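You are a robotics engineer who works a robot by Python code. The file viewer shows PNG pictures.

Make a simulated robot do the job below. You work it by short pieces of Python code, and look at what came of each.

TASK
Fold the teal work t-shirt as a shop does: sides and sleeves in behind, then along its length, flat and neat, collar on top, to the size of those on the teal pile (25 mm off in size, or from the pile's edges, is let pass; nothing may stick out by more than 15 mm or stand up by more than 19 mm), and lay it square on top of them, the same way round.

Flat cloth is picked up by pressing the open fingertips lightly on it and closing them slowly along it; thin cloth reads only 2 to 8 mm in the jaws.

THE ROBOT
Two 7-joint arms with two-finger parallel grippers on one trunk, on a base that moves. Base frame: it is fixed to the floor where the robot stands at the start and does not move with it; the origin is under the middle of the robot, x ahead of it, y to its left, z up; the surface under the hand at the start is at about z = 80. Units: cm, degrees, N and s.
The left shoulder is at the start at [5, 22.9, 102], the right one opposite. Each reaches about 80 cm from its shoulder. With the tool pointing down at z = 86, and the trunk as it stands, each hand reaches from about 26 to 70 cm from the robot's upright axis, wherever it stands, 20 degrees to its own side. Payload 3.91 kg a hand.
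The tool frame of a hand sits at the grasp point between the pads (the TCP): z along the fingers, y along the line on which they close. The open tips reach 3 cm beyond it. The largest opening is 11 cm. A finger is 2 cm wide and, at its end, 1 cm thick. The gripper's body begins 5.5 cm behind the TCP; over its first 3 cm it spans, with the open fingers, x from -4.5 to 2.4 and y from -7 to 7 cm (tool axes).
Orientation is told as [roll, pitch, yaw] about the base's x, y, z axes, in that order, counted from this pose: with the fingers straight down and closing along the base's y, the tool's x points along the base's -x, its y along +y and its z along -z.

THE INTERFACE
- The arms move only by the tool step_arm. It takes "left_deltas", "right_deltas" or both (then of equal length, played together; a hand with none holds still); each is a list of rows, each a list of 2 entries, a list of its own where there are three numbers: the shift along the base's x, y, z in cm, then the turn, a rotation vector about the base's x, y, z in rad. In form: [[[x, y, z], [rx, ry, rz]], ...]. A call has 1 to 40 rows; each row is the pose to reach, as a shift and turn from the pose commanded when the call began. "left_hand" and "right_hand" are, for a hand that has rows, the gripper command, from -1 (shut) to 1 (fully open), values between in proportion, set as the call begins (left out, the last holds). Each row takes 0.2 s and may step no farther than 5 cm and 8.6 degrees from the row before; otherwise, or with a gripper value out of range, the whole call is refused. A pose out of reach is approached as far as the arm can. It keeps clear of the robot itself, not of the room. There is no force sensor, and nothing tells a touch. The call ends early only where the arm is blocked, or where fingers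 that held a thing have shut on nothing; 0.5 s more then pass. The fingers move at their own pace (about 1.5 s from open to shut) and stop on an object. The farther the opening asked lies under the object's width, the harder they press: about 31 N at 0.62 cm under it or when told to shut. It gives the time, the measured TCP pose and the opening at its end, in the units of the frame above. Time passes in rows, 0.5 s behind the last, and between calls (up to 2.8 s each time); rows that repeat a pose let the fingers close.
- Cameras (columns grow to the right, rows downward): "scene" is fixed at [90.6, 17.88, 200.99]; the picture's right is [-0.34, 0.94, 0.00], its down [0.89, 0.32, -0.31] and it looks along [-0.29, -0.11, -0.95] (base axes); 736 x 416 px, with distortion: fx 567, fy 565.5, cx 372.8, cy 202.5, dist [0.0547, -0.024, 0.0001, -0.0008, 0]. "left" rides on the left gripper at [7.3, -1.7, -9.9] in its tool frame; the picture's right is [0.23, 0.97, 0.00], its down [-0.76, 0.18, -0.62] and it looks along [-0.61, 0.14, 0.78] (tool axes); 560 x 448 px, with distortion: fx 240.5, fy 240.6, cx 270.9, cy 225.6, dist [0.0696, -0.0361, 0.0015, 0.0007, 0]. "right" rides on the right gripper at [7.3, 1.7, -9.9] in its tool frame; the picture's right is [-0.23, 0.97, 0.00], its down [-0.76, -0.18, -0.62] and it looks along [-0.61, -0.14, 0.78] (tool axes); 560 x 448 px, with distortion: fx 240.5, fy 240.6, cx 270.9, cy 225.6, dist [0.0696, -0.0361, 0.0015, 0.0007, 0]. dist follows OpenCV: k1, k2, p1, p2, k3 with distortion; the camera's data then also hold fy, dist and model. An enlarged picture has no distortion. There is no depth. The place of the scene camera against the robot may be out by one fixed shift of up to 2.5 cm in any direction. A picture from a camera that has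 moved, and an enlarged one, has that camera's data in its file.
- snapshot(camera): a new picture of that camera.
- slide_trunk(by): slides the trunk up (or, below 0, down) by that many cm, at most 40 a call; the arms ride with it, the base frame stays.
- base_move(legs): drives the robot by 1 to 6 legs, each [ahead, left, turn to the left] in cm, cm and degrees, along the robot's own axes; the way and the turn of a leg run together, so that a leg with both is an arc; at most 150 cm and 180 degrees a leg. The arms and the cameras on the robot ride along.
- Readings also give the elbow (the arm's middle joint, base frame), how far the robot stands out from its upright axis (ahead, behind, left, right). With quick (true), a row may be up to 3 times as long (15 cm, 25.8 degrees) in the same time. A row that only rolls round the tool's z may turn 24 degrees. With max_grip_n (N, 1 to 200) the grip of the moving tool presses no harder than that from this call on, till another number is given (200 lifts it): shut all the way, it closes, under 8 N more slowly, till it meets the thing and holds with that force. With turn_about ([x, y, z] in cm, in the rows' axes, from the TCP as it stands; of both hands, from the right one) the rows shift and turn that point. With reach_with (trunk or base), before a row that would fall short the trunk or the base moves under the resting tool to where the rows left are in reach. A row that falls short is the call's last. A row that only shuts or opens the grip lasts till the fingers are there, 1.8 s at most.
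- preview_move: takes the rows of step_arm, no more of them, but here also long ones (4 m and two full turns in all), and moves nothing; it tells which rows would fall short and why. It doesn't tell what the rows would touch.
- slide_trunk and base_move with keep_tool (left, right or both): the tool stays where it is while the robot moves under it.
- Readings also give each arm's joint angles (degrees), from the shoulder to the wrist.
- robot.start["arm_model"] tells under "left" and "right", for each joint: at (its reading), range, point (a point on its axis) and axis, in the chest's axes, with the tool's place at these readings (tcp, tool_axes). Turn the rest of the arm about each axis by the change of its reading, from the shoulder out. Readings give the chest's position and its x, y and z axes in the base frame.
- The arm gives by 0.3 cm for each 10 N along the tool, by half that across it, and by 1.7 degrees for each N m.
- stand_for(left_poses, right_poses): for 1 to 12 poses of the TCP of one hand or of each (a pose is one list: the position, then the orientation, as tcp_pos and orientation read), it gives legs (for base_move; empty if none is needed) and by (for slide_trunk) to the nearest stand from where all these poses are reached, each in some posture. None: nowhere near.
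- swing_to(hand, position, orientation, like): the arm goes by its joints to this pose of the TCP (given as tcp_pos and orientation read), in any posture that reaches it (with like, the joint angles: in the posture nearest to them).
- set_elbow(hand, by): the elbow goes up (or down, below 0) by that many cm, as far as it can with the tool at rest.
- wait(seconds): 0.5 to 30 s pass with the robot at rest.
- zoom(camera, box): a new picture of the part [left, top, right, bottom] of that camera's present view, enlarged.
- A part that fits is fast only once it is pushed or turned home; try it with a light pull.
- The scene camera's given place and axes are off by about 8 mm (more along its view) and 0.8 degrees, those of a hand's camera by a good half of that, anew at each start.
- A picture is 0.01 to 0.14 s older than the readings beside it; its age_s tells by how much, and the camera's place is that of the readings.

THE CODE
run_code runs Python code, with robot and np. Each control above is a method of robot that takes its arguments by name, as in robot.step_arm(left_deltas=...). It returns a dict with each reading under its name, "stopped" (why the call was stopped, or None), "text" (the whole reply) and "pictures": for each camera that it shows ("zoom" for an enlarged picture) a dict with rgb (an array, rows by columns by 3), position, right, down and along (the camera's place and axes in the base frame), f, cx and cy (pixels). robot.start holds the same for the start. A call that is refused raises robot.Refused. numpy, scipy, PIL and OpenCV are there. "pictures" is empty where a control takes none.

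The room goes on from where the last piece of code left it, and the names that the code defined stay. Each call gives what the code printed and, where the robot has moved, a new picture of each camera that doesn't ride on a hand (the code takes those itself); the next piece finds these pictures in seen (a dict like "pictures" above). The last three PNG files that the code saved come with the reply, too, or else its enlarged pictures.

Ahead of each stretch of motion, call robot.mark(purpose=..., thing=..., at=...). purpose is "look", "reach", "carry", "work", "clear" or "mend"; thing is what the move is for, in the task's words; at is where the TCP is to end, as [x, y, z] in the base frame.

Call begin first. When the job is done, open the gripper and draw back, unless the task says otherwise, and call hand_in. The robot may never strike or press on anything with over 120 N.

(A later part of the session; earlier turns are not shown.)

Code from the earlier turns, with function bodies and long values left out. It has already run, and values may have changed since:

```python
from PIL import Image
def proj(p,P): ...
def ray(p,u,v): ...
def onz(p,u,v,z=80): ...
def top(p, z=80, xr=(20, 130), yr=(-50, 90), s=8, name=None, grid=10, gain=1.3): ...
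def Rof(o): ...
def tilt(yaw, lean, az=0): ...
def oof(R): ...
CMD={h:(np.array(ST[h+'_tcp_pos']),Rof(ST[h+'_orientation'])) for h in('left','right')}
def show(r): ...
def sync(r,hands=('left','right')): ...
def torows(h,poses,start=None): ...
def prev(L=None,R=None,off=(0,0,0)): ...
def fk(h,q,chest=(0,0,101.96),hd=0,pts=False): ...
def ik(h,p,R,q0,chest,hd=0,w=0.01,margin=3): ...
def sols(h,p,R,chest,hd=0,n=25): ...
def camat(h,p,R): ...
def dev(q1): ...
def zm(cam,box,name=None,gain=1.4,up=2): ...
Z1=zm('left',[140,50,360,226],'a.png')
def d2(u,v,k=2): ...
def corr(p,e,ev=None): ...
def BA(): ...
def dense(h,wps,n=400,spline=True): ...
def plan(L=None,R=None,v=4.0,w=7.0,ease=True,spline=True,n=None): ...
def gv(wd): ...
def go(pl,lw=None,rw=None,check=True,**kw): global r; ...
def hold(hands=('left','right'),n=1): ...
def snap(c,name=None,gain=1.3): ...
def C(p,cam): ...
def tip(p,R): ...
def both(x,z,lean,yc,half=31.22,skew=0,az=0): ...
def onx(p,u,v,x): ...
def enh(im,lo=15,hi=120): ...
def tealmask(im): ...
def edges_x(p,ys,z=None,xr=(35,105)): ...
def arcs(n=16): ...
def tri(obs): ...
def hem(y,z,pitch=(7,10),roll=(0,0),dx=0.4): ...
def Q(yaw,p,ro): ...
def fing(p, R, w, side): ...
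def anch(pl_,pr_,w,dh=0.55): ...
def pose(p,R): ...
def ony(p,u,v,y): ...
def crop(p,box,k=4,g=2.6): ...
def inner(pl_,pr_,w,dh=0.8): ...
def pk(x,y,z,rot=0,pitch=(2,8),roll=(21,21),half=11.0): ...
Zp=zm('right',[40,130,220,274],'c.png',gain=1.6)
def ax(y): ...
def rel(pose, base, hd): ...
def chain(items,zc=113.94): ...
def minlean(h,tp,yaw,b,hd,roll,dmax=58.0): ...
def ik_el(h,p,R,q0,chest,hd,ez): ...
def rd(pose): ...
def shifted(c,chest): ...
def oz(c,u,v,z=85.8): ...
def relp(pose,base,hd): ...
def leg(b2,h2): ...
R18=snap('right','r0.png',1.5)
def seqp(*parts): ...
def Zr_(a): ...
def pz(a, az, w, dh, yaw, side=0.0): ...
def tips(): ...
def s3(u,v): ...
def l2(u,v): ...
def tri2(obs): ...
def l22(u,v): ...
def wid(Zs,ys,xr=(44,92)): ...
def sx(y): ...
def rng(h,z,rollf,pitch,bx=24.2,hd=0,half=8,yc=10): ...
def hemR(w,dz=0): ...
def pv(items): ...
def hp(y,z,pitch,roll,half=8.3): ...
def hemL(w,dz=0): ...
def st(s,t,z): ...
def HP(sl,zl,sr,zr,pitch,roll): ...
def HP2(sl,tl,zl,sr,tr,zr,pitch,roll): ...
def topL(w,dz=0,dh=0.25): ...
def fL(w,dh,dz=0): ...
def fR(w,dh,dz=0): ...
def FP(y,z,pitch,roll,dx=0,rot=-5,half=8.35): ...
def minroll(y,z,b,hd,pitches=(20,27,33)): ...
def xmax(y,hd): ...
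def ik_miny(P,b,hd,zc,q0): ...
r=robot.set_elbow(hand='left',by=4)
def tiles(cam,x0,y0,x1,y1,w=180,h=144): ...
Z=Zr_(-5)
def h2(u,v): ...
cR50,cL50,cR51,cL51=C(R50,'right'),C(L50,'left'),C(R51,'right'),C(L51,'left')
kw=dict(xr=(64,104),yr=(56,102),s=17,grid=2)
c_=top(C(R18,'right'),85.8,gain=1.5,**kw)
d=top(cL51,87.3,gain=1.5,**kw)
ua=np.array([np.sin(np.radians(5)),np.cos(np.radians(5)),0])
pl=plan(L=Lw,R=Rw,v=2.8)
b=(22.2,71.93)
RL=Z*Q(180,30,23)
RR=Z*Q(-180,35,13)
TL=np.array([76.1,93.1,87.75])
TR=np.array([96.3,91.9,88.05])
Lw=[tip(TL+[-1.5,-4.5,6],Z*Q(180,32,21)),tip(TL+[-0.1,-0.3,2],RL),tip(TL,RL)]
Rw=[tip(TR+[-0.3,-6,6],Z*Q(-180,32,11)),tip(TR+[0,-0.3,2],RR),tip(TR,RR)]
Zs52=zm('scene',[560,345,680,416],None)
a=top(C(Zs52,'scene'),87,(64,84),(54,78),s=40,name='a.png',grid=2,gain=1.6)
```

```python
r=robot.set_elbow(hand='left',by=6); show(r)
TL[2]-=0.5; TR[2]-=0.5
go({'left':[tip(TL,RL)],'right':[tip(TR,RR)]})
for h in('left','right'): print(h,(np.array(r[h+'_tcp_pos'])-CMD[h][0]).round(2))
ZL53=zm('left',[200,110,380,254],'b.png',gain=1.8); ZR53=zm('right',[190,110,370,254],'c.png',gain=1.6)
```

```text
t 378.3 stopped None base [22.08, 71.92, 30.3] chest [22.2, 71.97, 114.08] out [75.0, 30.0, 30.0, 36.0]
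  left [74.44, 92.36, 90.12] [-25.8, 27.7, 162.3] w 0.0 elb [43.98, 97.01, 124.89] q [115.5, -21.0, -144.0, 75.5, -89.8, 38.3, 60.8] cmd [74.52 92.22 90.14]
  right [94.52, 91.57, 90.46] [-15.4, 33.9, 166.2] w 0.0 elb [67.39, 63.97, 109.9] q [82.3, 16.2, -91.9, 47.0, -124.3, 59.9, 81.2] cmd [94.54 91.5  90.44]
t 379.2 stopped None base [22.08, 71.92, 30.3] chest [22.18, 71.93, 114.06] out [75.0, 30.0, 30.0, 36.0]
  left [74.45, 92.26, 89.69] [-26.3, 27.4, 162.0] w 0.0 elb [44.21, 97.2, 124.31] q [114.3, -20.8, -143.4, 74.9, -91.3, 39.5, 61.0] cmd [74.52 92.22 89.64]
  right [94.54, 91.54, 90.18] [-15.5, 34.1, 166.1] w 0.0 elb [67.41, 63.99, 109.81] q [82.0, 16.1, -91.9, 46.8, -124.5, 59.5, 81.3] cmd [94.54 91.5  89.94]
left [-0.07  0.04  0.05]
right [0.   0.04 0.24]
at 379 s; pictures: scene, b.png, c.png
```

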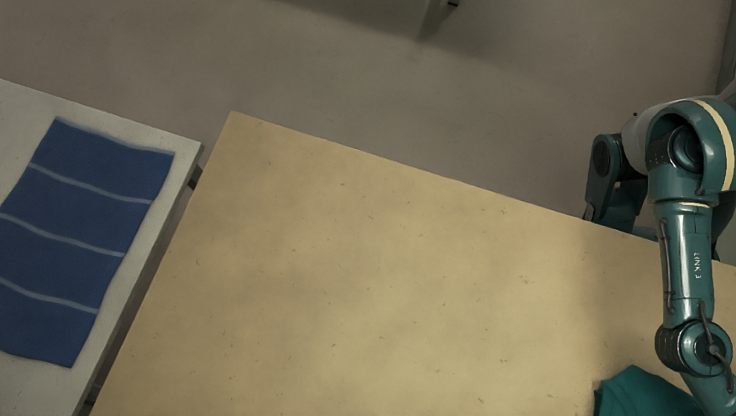

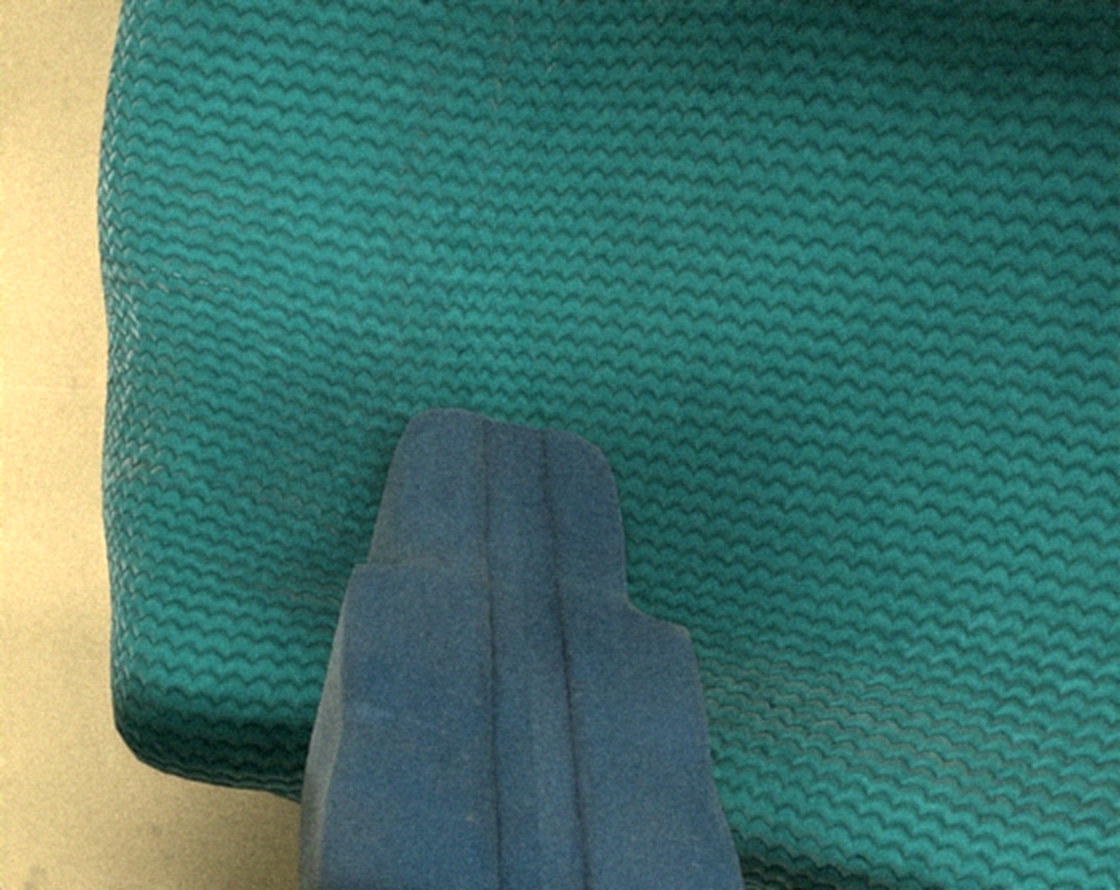

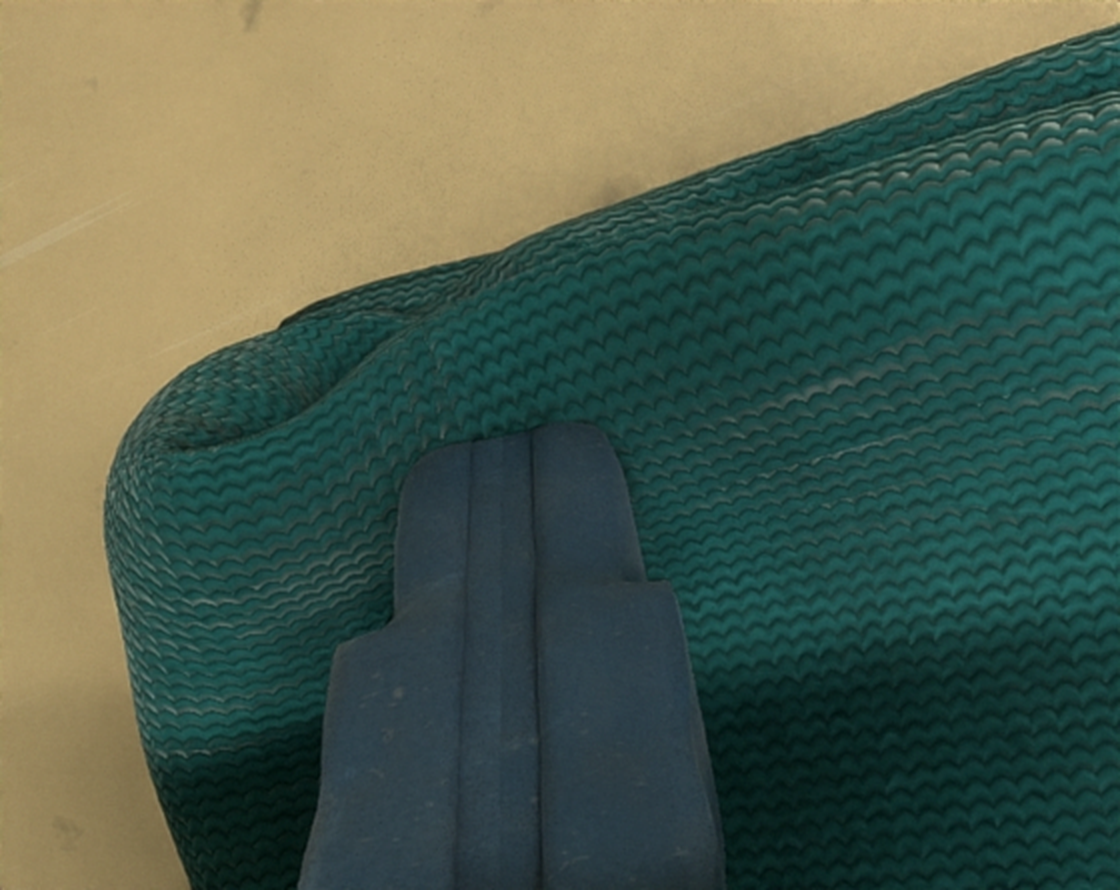

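```python
L53=snap('left'); R53=snap('right'); ZRe53=zm('right',[380,40,560,184],None)
TL[2]-=0.22; TR[2]+=0.06
rowsL=[tip(TL+ua*s,RL) for s in (0,0.25,0.55,0.85,1.0)]; rowsR=[tip(TR+ua*s*1.3,RR) for s in (0,0.25,0.55,0.85,1.0)]
robot.mark(purpose='work',thing='teal work t-shirt',at=[float(x) for x in rowsR[-1][0]])
go({'left':rowsL,'right':rowsR})
TL=TL+ua*1.0; TR=TR+ua*1.3
for h in('left','right'): print(h,(np.array(r[h+'_tcp_pos'])-CMD[h][0]).round(2))
L54=snap('left'); R54=snap('right'); Zs54=zm('scene',[560,345,680,416],None)
Image.fromarray(np.hstack([top(C(p,'scene'),87,(66,82),(56,76),s=36,grid=2,gain=1.6) for p in (Zs52,Zs54)])).save('a.png')
Image.fromarray(np.hstack([top(C(p,'left'),87.3,(68,90),(76,100),s=32,grid=2,gain=1.9) for p in (L53,L54)])).save('b.png')
Image.fromarray(np.hstack([top(C(p,'right'),87.3,(84,104),(76,100),s=32,grid=2,gain=1.7) for p in (R53,R54)])).save('c.png')
```

```text
t 380.6 stopped None base [22.08, 71.92, 30.3] chest [22.17, 71.9, 114.03] out [76.0, 30.0, 30.0, 34.0]
  left [74.52, 93.08, 89.58] [-26.2, 27.5, 162.0] w 0.0 elb [44.21, 100.6, 122.6] q [109.6, -14.8, -136.4, 75.1, -99.6, 45.5, 59.5] cmd [74.6  93.22 89.42]
  right [94.59, 92.78, 90.18] [-15.3, 34.0, 166.2] w 0.0 elb [66.69, 65.8, 109.69] q [81.9, 12.6, -91.6, 41.6, -123.7, 58.9, 79.5] cmd [94.65 92.79 90.  ]
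left [-0.08 -0.14  0.16]
right [-0.06 -0.01  0.18]
at 381 s; pictures: scene, a.png, b.png, c.png
```

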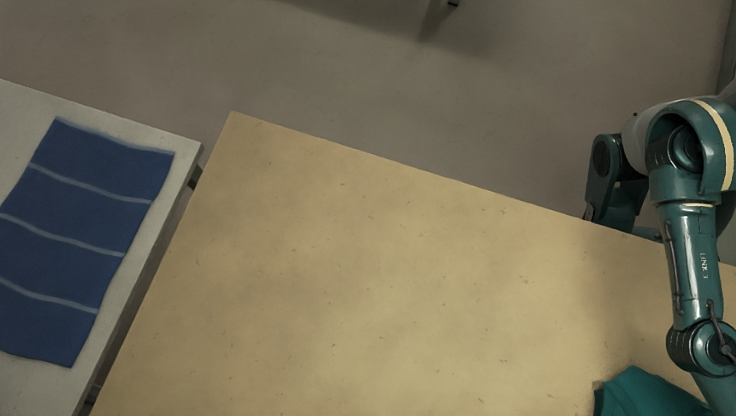

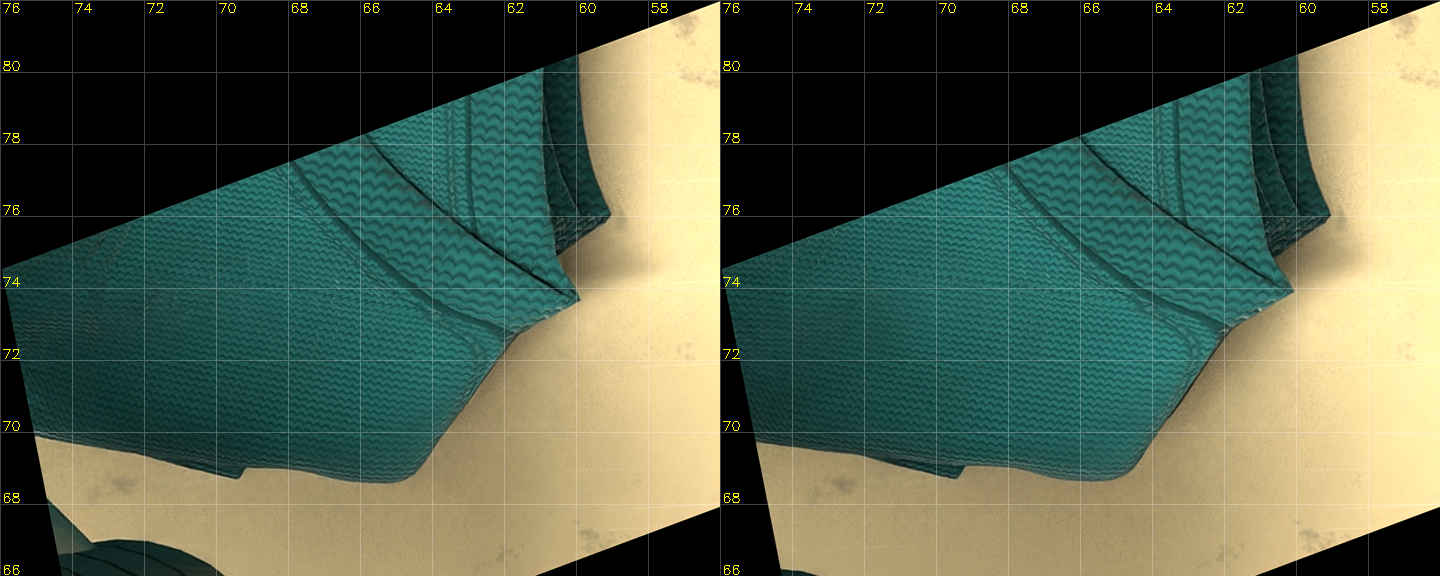

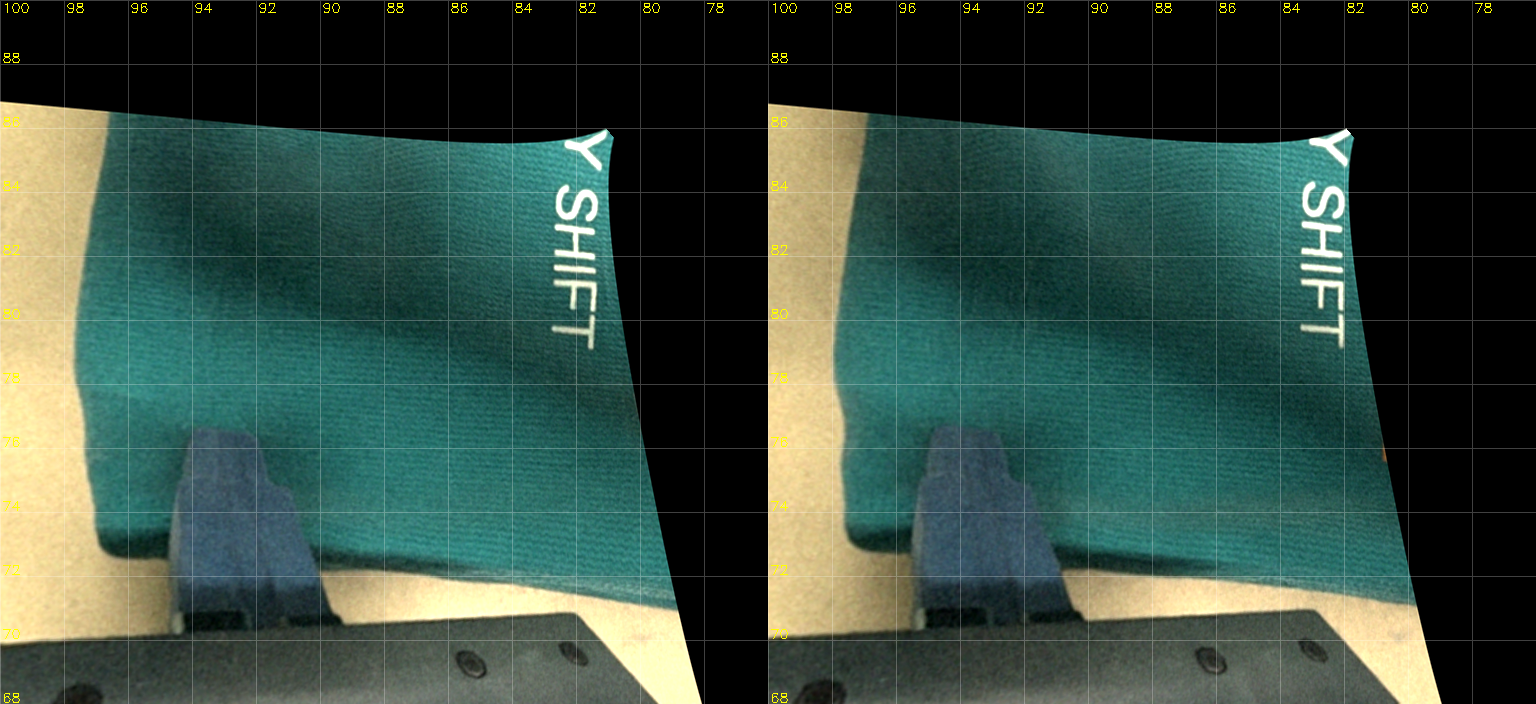

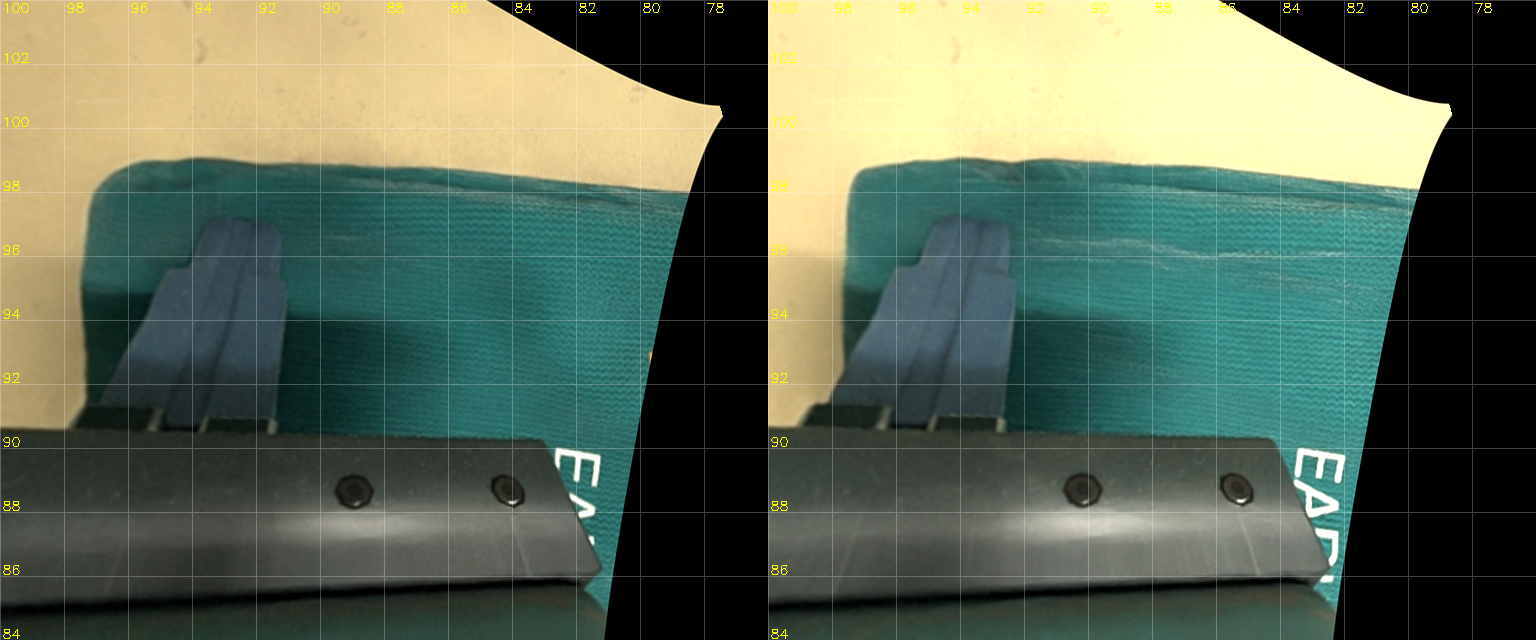

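```python
ss=(0.2,0.5,0.8,1.0)
rowsL=[tip(TL+ua*s*1.5+[0,0,0.04*s],Z*Q(180,30,23+3*s)) for s in ss]; rowsR=[tip(TR+ua*s*1.8+[0,0,0.02*s],Z*Q(-180,35,13+2*s)) for s in ss]
robot.mark(purpose='work',thing='teal work t-shirt',at=[float(x) for x in rowsR[-1][0]])
go({'left':rowsL,'right':rowsR})
TL=TL+ua*1.5+[0,0,0.04]; TR=TR+ua*1.8+[0,0,0.02]; RL=rowsL[-1][1]; RR=rowsR[-1][1]
for h in('left','right'): print(h,(np.array(r[h+'_tcp_pos'])-CMD[h][0]).round(2))
L55=snap('left'); R55=snap('right'); Zs55=zm('scene',[560,345,680,416],None)
Image.fromarray(np.hstack([top(C(p,'scene'),87,(66,82),(56,76),s=36,grid=2,gain=1.6) for p in (Zs52,Zs55)])).save('a.png')
Image.fromarray(np.hstack([top(C(p,'left'),87.3,(68,90),(76,100),s=32,grid=2,gain=1.9) for p in (L53,L55)])).save('b.png')
Image.fromarray(np.hstack([top(C(p,'right'),87.3,(84,104),(76,100),s=32,grid=2,gain=1.5) for p in (R53,R55)])).save('c.png')
```

```text
t 381.8 stopped None base [22.08, 71.92, 30.3] chest [22.16, 71.9, 114.01] out [77.0, 30.0, 30.0, 32.0]
  left [74.62, 94.51, 89.52] [-29.4, 26.9, 160.7] w 0.0 elb [44.1, 102.6, 120.99] q [106.0, -11.2, -131.9, 75.0, -106.6, 51.4, 58.0] cmd [74.72 94.59 89.41]
  right [94.72, 94.48, 90.13] [-17.7, 33.9, 164.7] w 0.0 elb [65.89, 67.59, 109.38] q [81.5, 9.0, -90.8, 36.2, -123.3, 56.5, 78.7] cmd [94.8 94.5 90. ]
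left [-0.1  -0.08  0.11]
right [-0.08 -0.02  0.13]
at 382 s; pictures: scene, a.png, b.png, c.png
```

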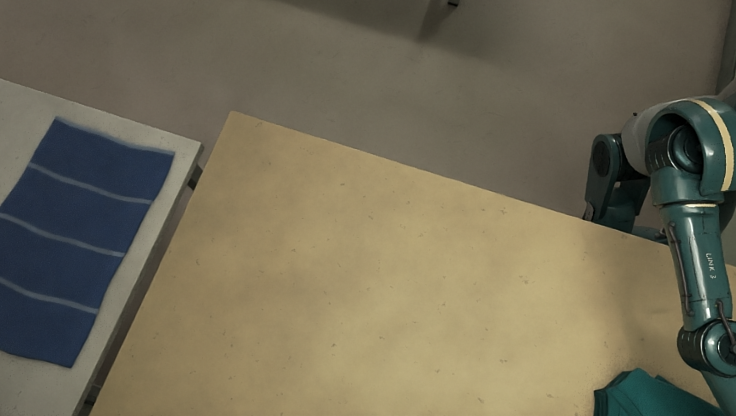

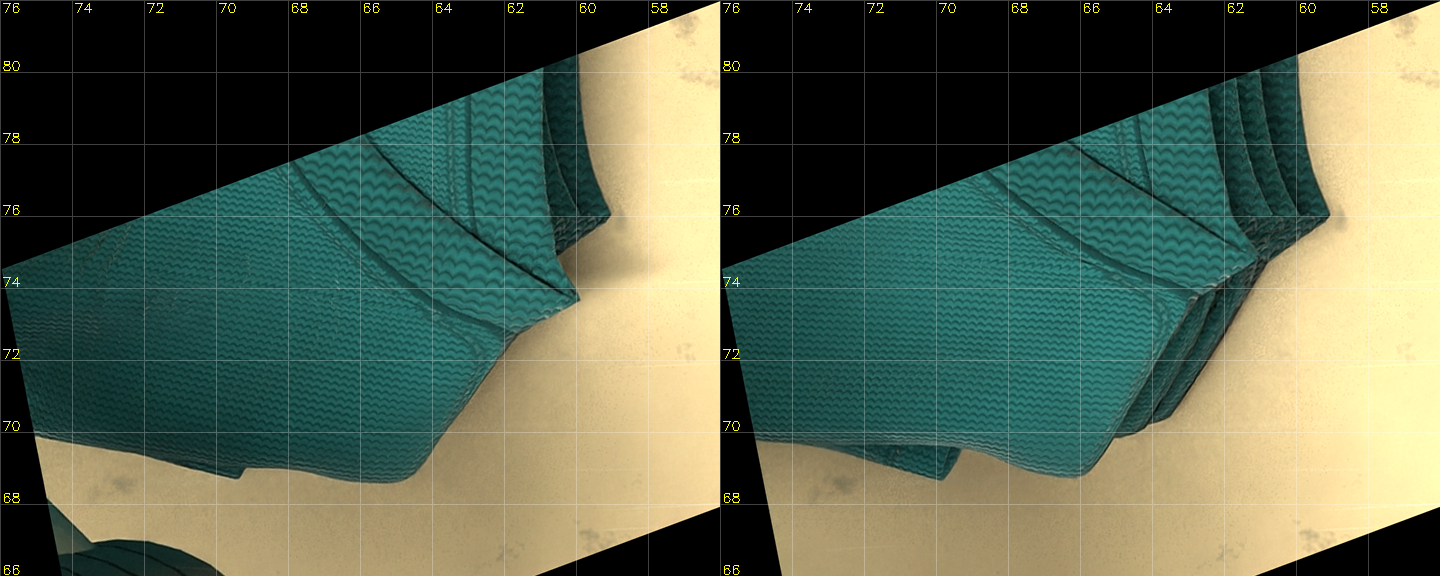

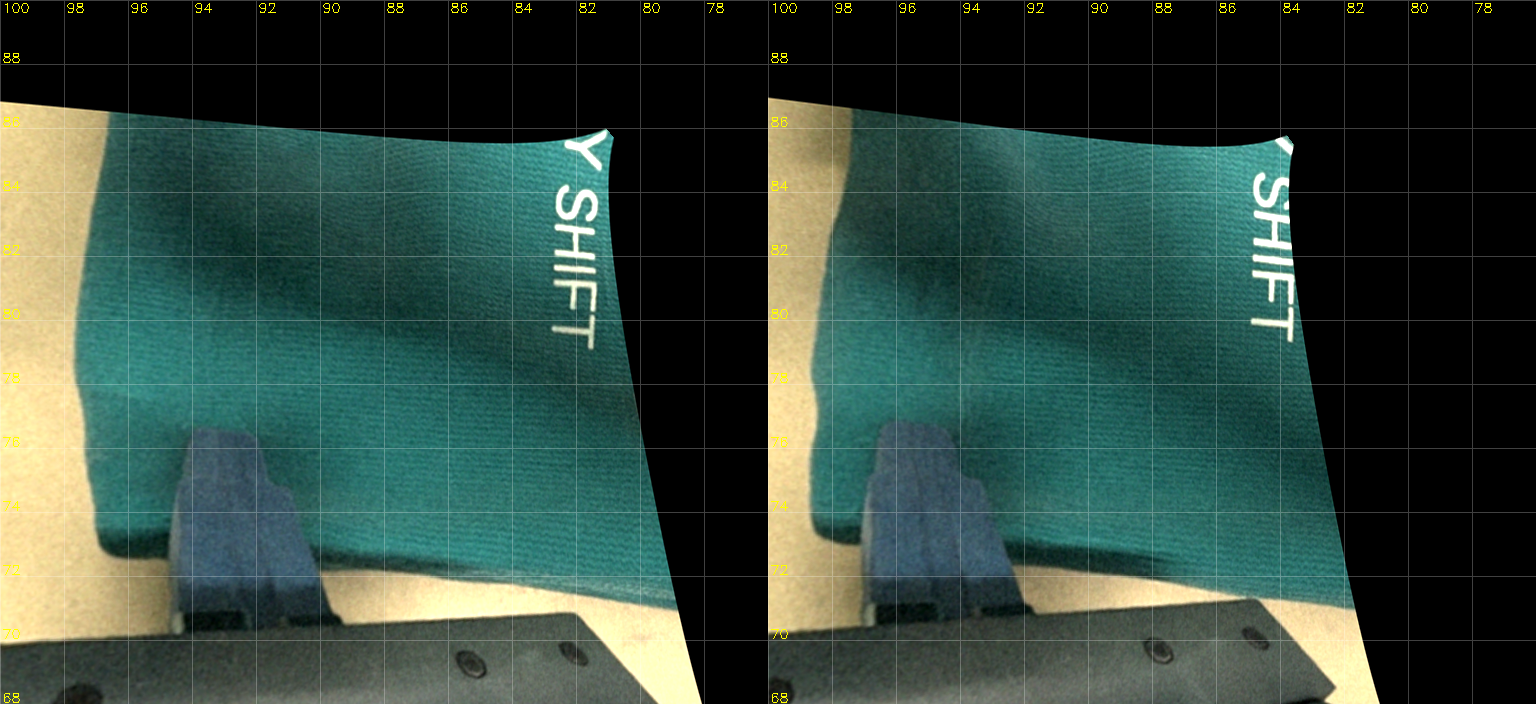

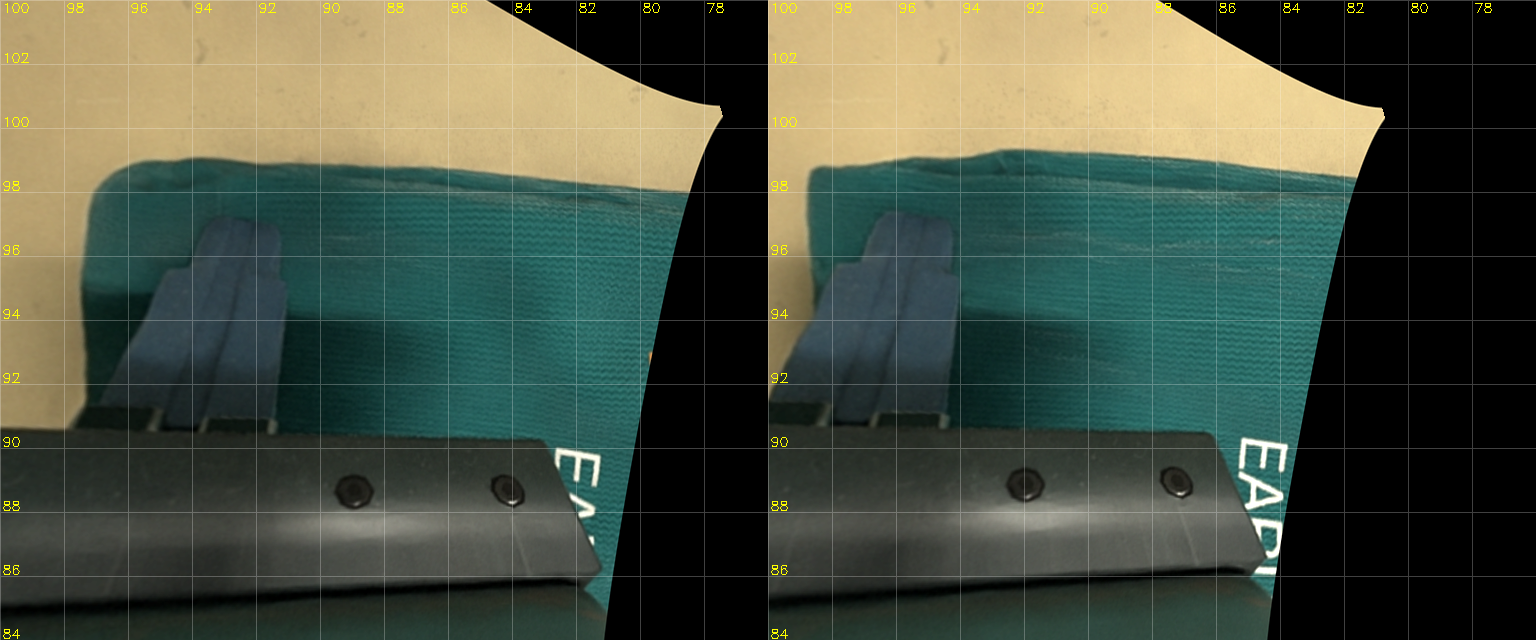

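```python
Lw=[tip(TL+[0,-0.1,1.8],RL),tip(TL+[-0.5,-2.0,5.5],Z*Q(180,31,24)),tip([74,89.5,97.5],Z*Q(180,33,22))]
Rw=[tip(TR+[0,-0.1,1.8],RR),tip(TR+[-0.1,-0.3,5.5],Z*Q(-180,32,12)),tip([96,94,96],Z*Q(-180,30,9))]
robot.mark(purpose='clear',thing='teal work t-shirt',at=[float(x) for x in Rw[-1][0]])
go(plan(L=Lw,R=Rw,v=2.6))
L56=snap('left'); R56=snap('right'); Zs56=zm('scene',[560,345,680,416],None)
TR56=tiles('right',215,45,560,290); TL56=tiles('left',215,0,560,300)
ZR56=zm('right',[200,100,380,244],'b.png',gain=1.6)
Image.fromarray(np.hstack([top(C(p,'scene'),87,(66,82),(56,76),s=36,grid=2,gain=1.6) for p in (Zs52,Zs56)])).save('c.png')
a=top(C(L56,'left'),87.3,(64,104),(62,102),s=20,grid=2,gain=1.8)
b=top(C(R56,'right'),87.3,(64,104),(62,102),s=20,grid=2,gain=1.5)
Image.fromarray(np.hstack([a,b])).save('a.png')
print(C(L56,'left')['position'],C(R56,'right')['position'])
```

```text
t 383.6 stopped None base [22.08, 71.92, 30.3] chest [22.21, 71.93, 113.97] out [76.0, 30.0, 30.0, 31.0]
  left [72.27, 88.76, 99.91] [-25.6, 30.0, 161.3] w 0.0 elb [42.1, 104.0, 125.5] q [113.6, -6.3, -114.7, 84.9, -104.5, 63.3, 56.8] cmd [72.29 88.7  99.83]
  right [94.48, 93.76, 98.61] [-10.3, 29.6, 169.7] w 0.0 elb [65.69, 68.82, 114.08] q [90.1, 6.8, -87.1, 31.1, -115.2, 69.8, 65.8] cmd [94.47 93.73 98.57]
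[ 72.65934292  86.06005188 112.04320885] [ 95.75330985  90.37148524 110.40110177]
at 384 s; pictures: scene, b.png, c.png, a.png
```

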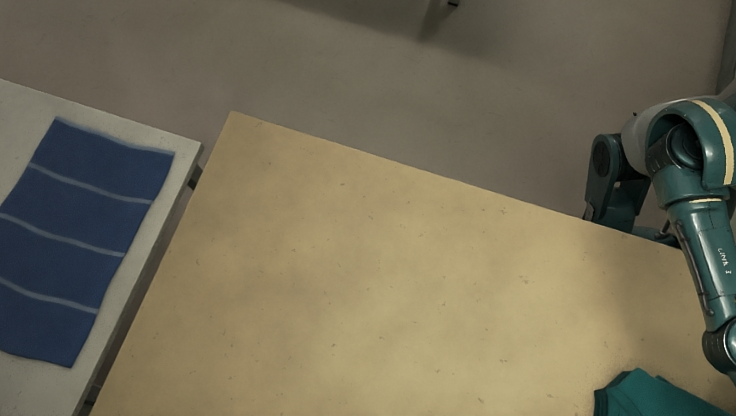

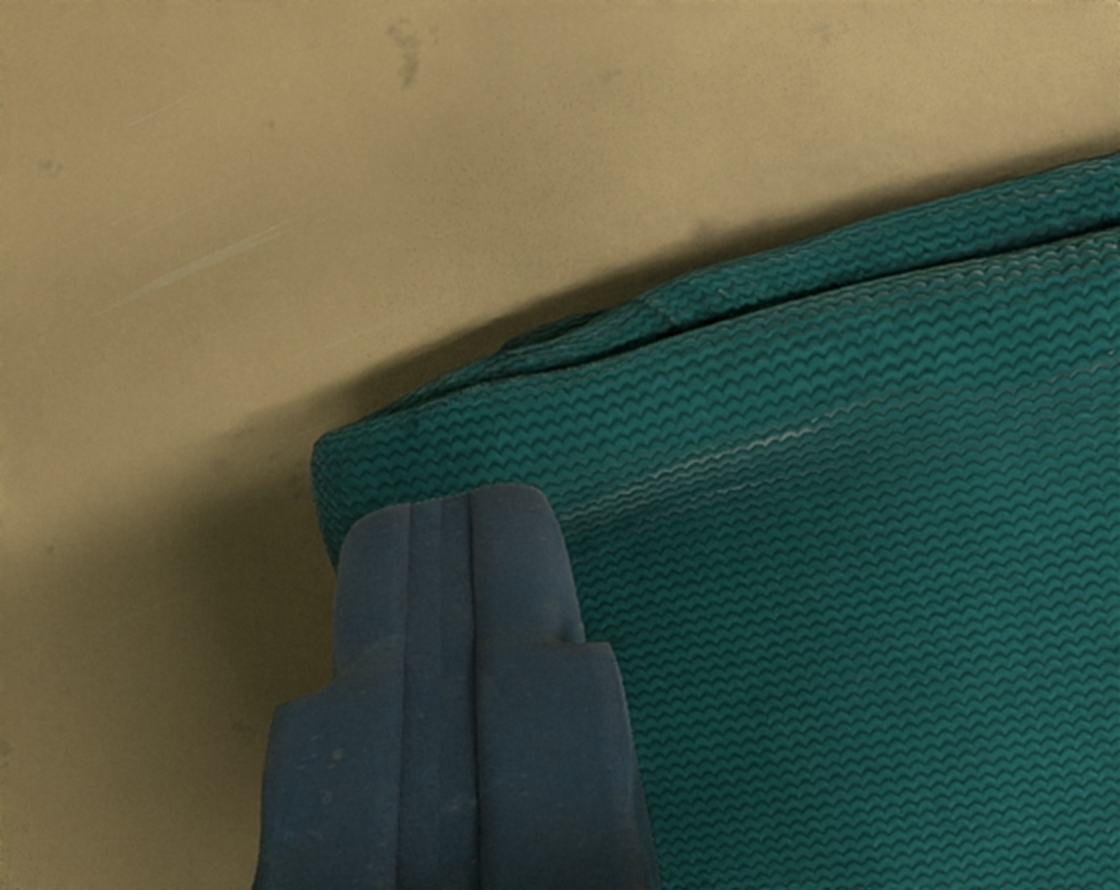

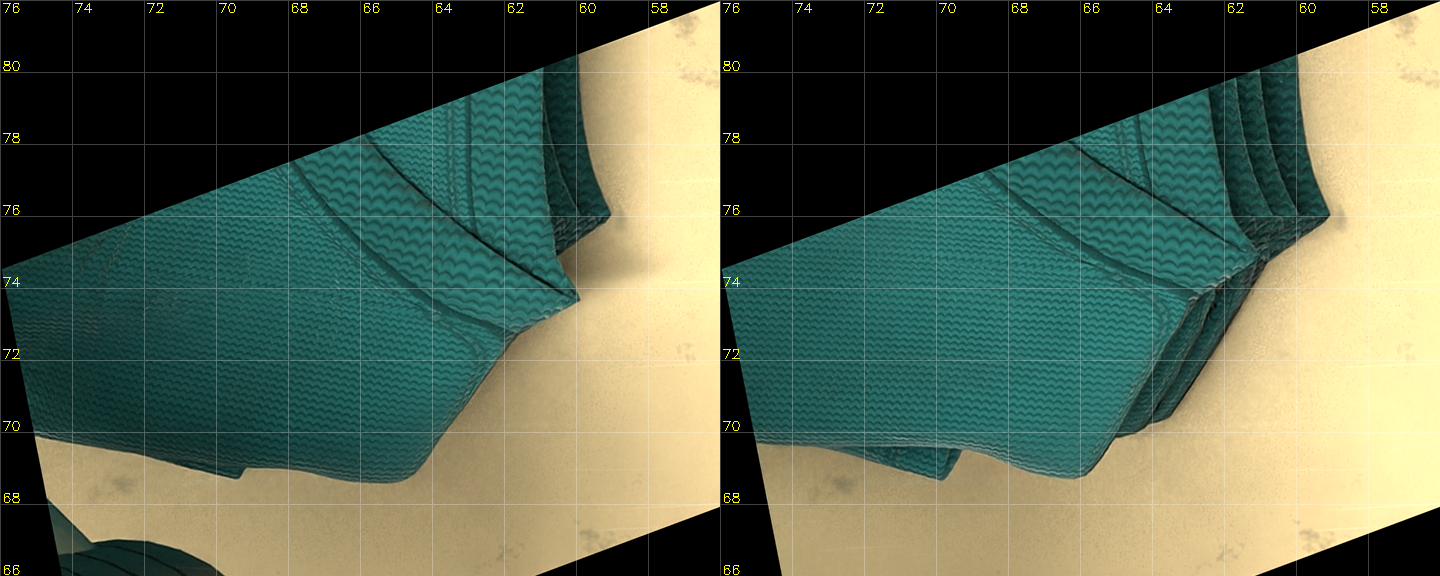

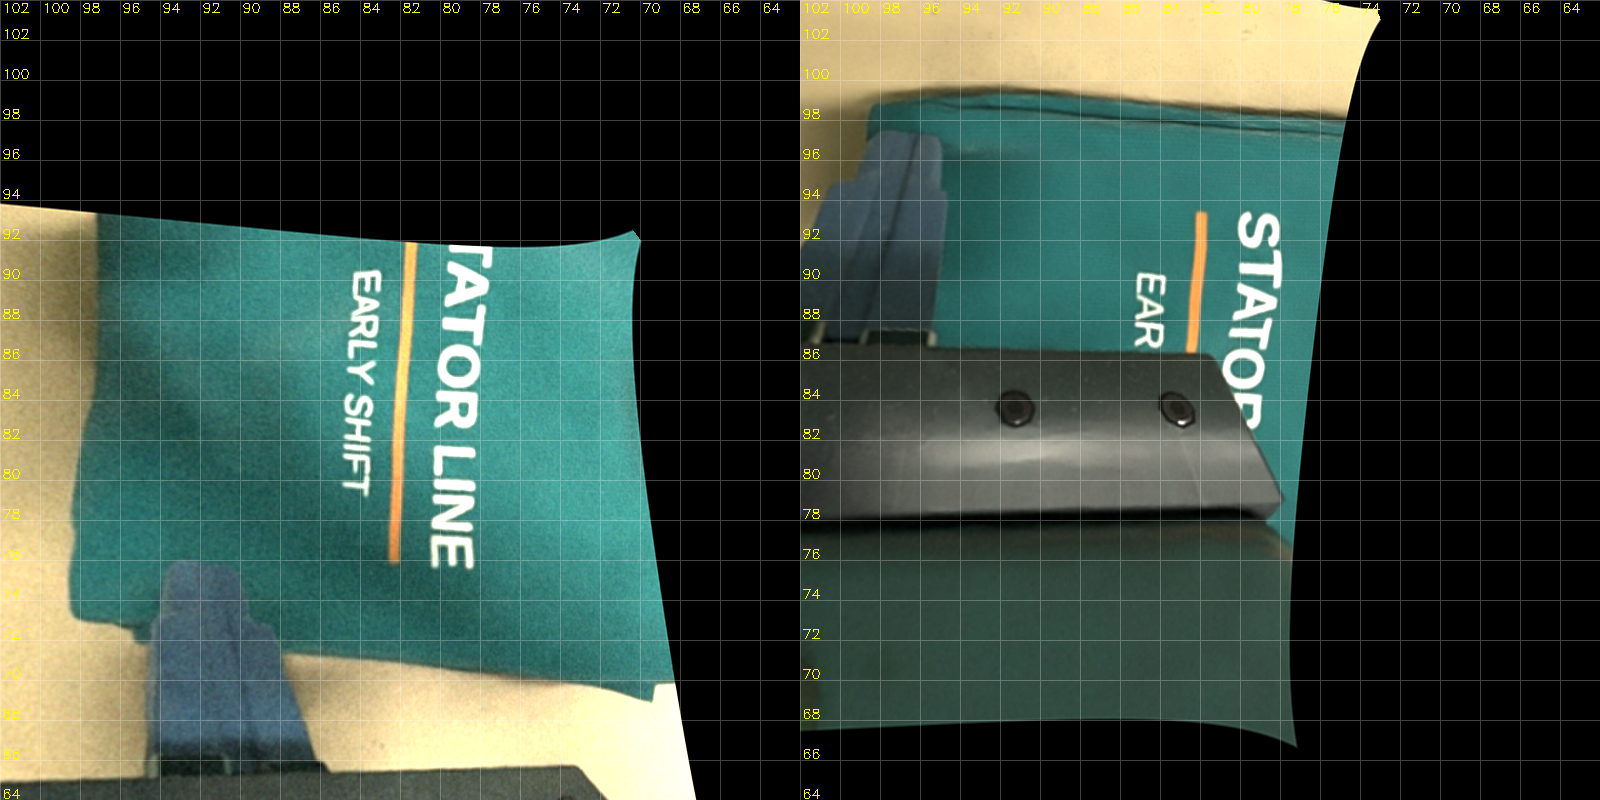

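```python
c55,c56=C(R55,'right'),C(R56,'right'); z56=C(ZR56,'right')
print(c55['position'],c56['position'])
for z in (87,87.5,88,88.5): print(z,onz(z56,*h2(318,440),z).round(2),onz(z56,*h2(312,470),z).round(2),onz(z56,*h2(335,565),z).round(2))
print('pile corner',onz(z56,*h2(505,345),85.3).round(2))
for p,ro in((35,15),(36,17),(38,17),(38,20)):
    R_=Z*Q(-180,p,ro); P_=tip([97.9,95.2,87.6],R_)
    chain([((CMD['left'],P_),(22.2,71.93),30.3)],114.0)
Image.fromarray(np.vstack([np.hstack([top(C(p,'right'),88,(92,102),(88,101),s=60,grid=1,gain=1.5) for p in ps]) for ps in((R53,R54),(R55,ZR56))])).save('a.png')
```

```text
[ 94.74975811  90.02185298 101.63137892] [ 95.75330985  90.37148524 110.40110177]
87 [98.8  98.39 87.  ] [98.38 98.63 87.  ] [96.82 98.72 87.  ]
87.5 [98.73 98.21 87.5 ] [98.32 98.45 87.5 ] [96.79 98.54 87.5 ]
88 [98.67 98.04 88.  ] [98.26 98.28 88.  ] [96.77 98.36 88.  ]
88.5 [98.6  97.87 88.5 ] [98.21 98.1  88.5 ] [96.75 98.18 88.5 ]
pile corner [99.5  95.37 85.3 ]
b [22.2 71.9]  30.3 | l [ 72.  89. 100.] e 0.0 0.0 q [ 113   -6 -115   85 -105   63   57] elb [ 42. 104. 125.] | r [96. 95. 90.] e 0.0 0.0 q [  81    5  -90   26 -120   53   72] elb [ 65.  70. 109.] 
b [22.2 71.9]  30.3 | l [ 72.  89. 100.] e 0.0 0.0 q [ 113   -6 -115   85 -105   63   57] elb [ 42. 104. 125.] | r [96. 95. 90.] e 0.0 0.0 q [  81    8  -90   31 -123   52   77] elb [ 66.  68. 109.] 
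b [22.2 71.9]  30.3 | l [ 72.  89. 100.] e 0.0 0.0 q [ 113   -6 -115   85 -105   63   57] elb [ 42. 104. 125.] | r [96. 95. 90.] e 0.0 0.0 q [  81    8  -91   34 -126   52   80] elb [ 66.  68. 109.] 
b [22.2 71.9]  30.3 | l [ 72.  89. 100.] e 0.0 0.0 q [ 113   -6 -115   85 -105   63   57] elb [ 42. 104. 125.] | r [96. 95. 90.] e 0.0 0.0 q [  80   11  -90   38 -127   51   84] elb [ 66.  67. 109.]
at 384 s; pictures: a.png
```

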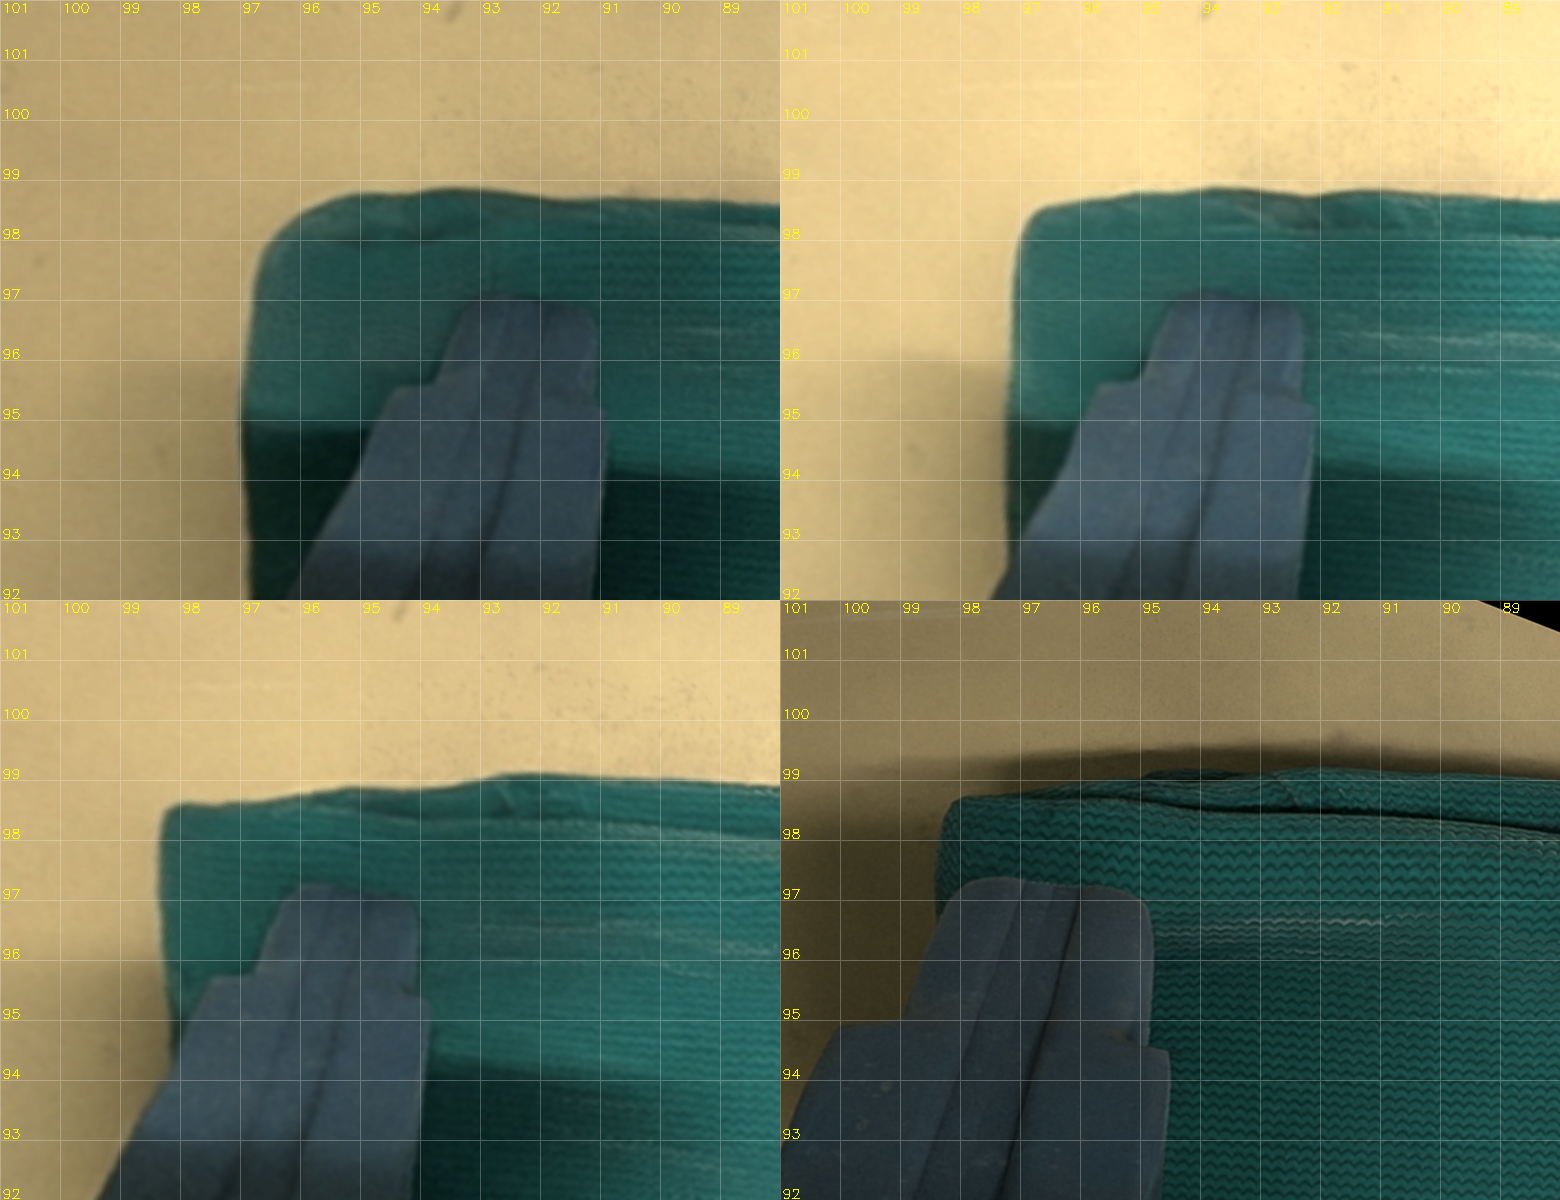

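```python
RR=Z*Q(-180,37,17); TR=np.array([97.5,95.2,87.55])
pl=seqp(dict(R=[tip(TR+[-0.2,-0.1,2.5],RR),tip(TR,RR)],v=2.0),dict(R=[tip(TR-1.5*ua,RR)],v=0.4,ease=False))
pl={'right':pl['right']}
robot.mark(purpose='mend',thing='teal work t-shirt',at=[float(x) for x in pl['right'][-1][0]])
go(pl); TR=TR-1.5*ua
print((np.array(r['right_tcp_pos'])-CMD['right'][0]).round(2))
R57=snap('right'); ZR57=zm('right',[190,110,370,254],'b.png',gain=1.6); L57=snap('left'); Zs57=zm('scene',[560,345,680,416],None)
Image.fromarray(np.hstack([top(C(p,'right'),88,(86,102),(78,101),s=36,grid=1,gain=1.5) for p in (R55,R57)])).save('a.png')
Image.fromarray(np.vstack([np.hstack([top(C(p,'left'),87.3,(66,95),(68,101),s=20,grid=2,gain=1.8) for p in (L56,L57)]),np.hstack([top(C(p,'scene'),87,(66,82),(56,78),s=30,grid=2,gain=1.6) for p in (Zs56,Zs57)])])).save('c.png')
```

```text
t 386.3 stopped None base [22.08, 71.92, 30.3] chest [22.17, 71.95, 113.97] out [77.0, 30.0, 30.0, 35.0]
  left [72.26, 88.78, 99.88] [-25.6, 30.0, 161.3] w 0.0 elb [42.21, 103.98, 125.39] q [113.6, -6.3, -114.8, 84.9, -104.5, 63.3, 56.8] cmd [72.29 88.7  99.83]
  right [95.41, 93.4, 90.07] [-21.4, 35.1, 162.6] w 0.0 elb [66.9, 65.3, 109.21] q [81.1, 13.6, -91.5, 42.5, -126.0, 54.0, 83.1] cmd [95.51 93.17 89.84]
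[-0.1   0.23  0.23]
at 386 s; pictures: scene, b.png, a.png, c.png
```

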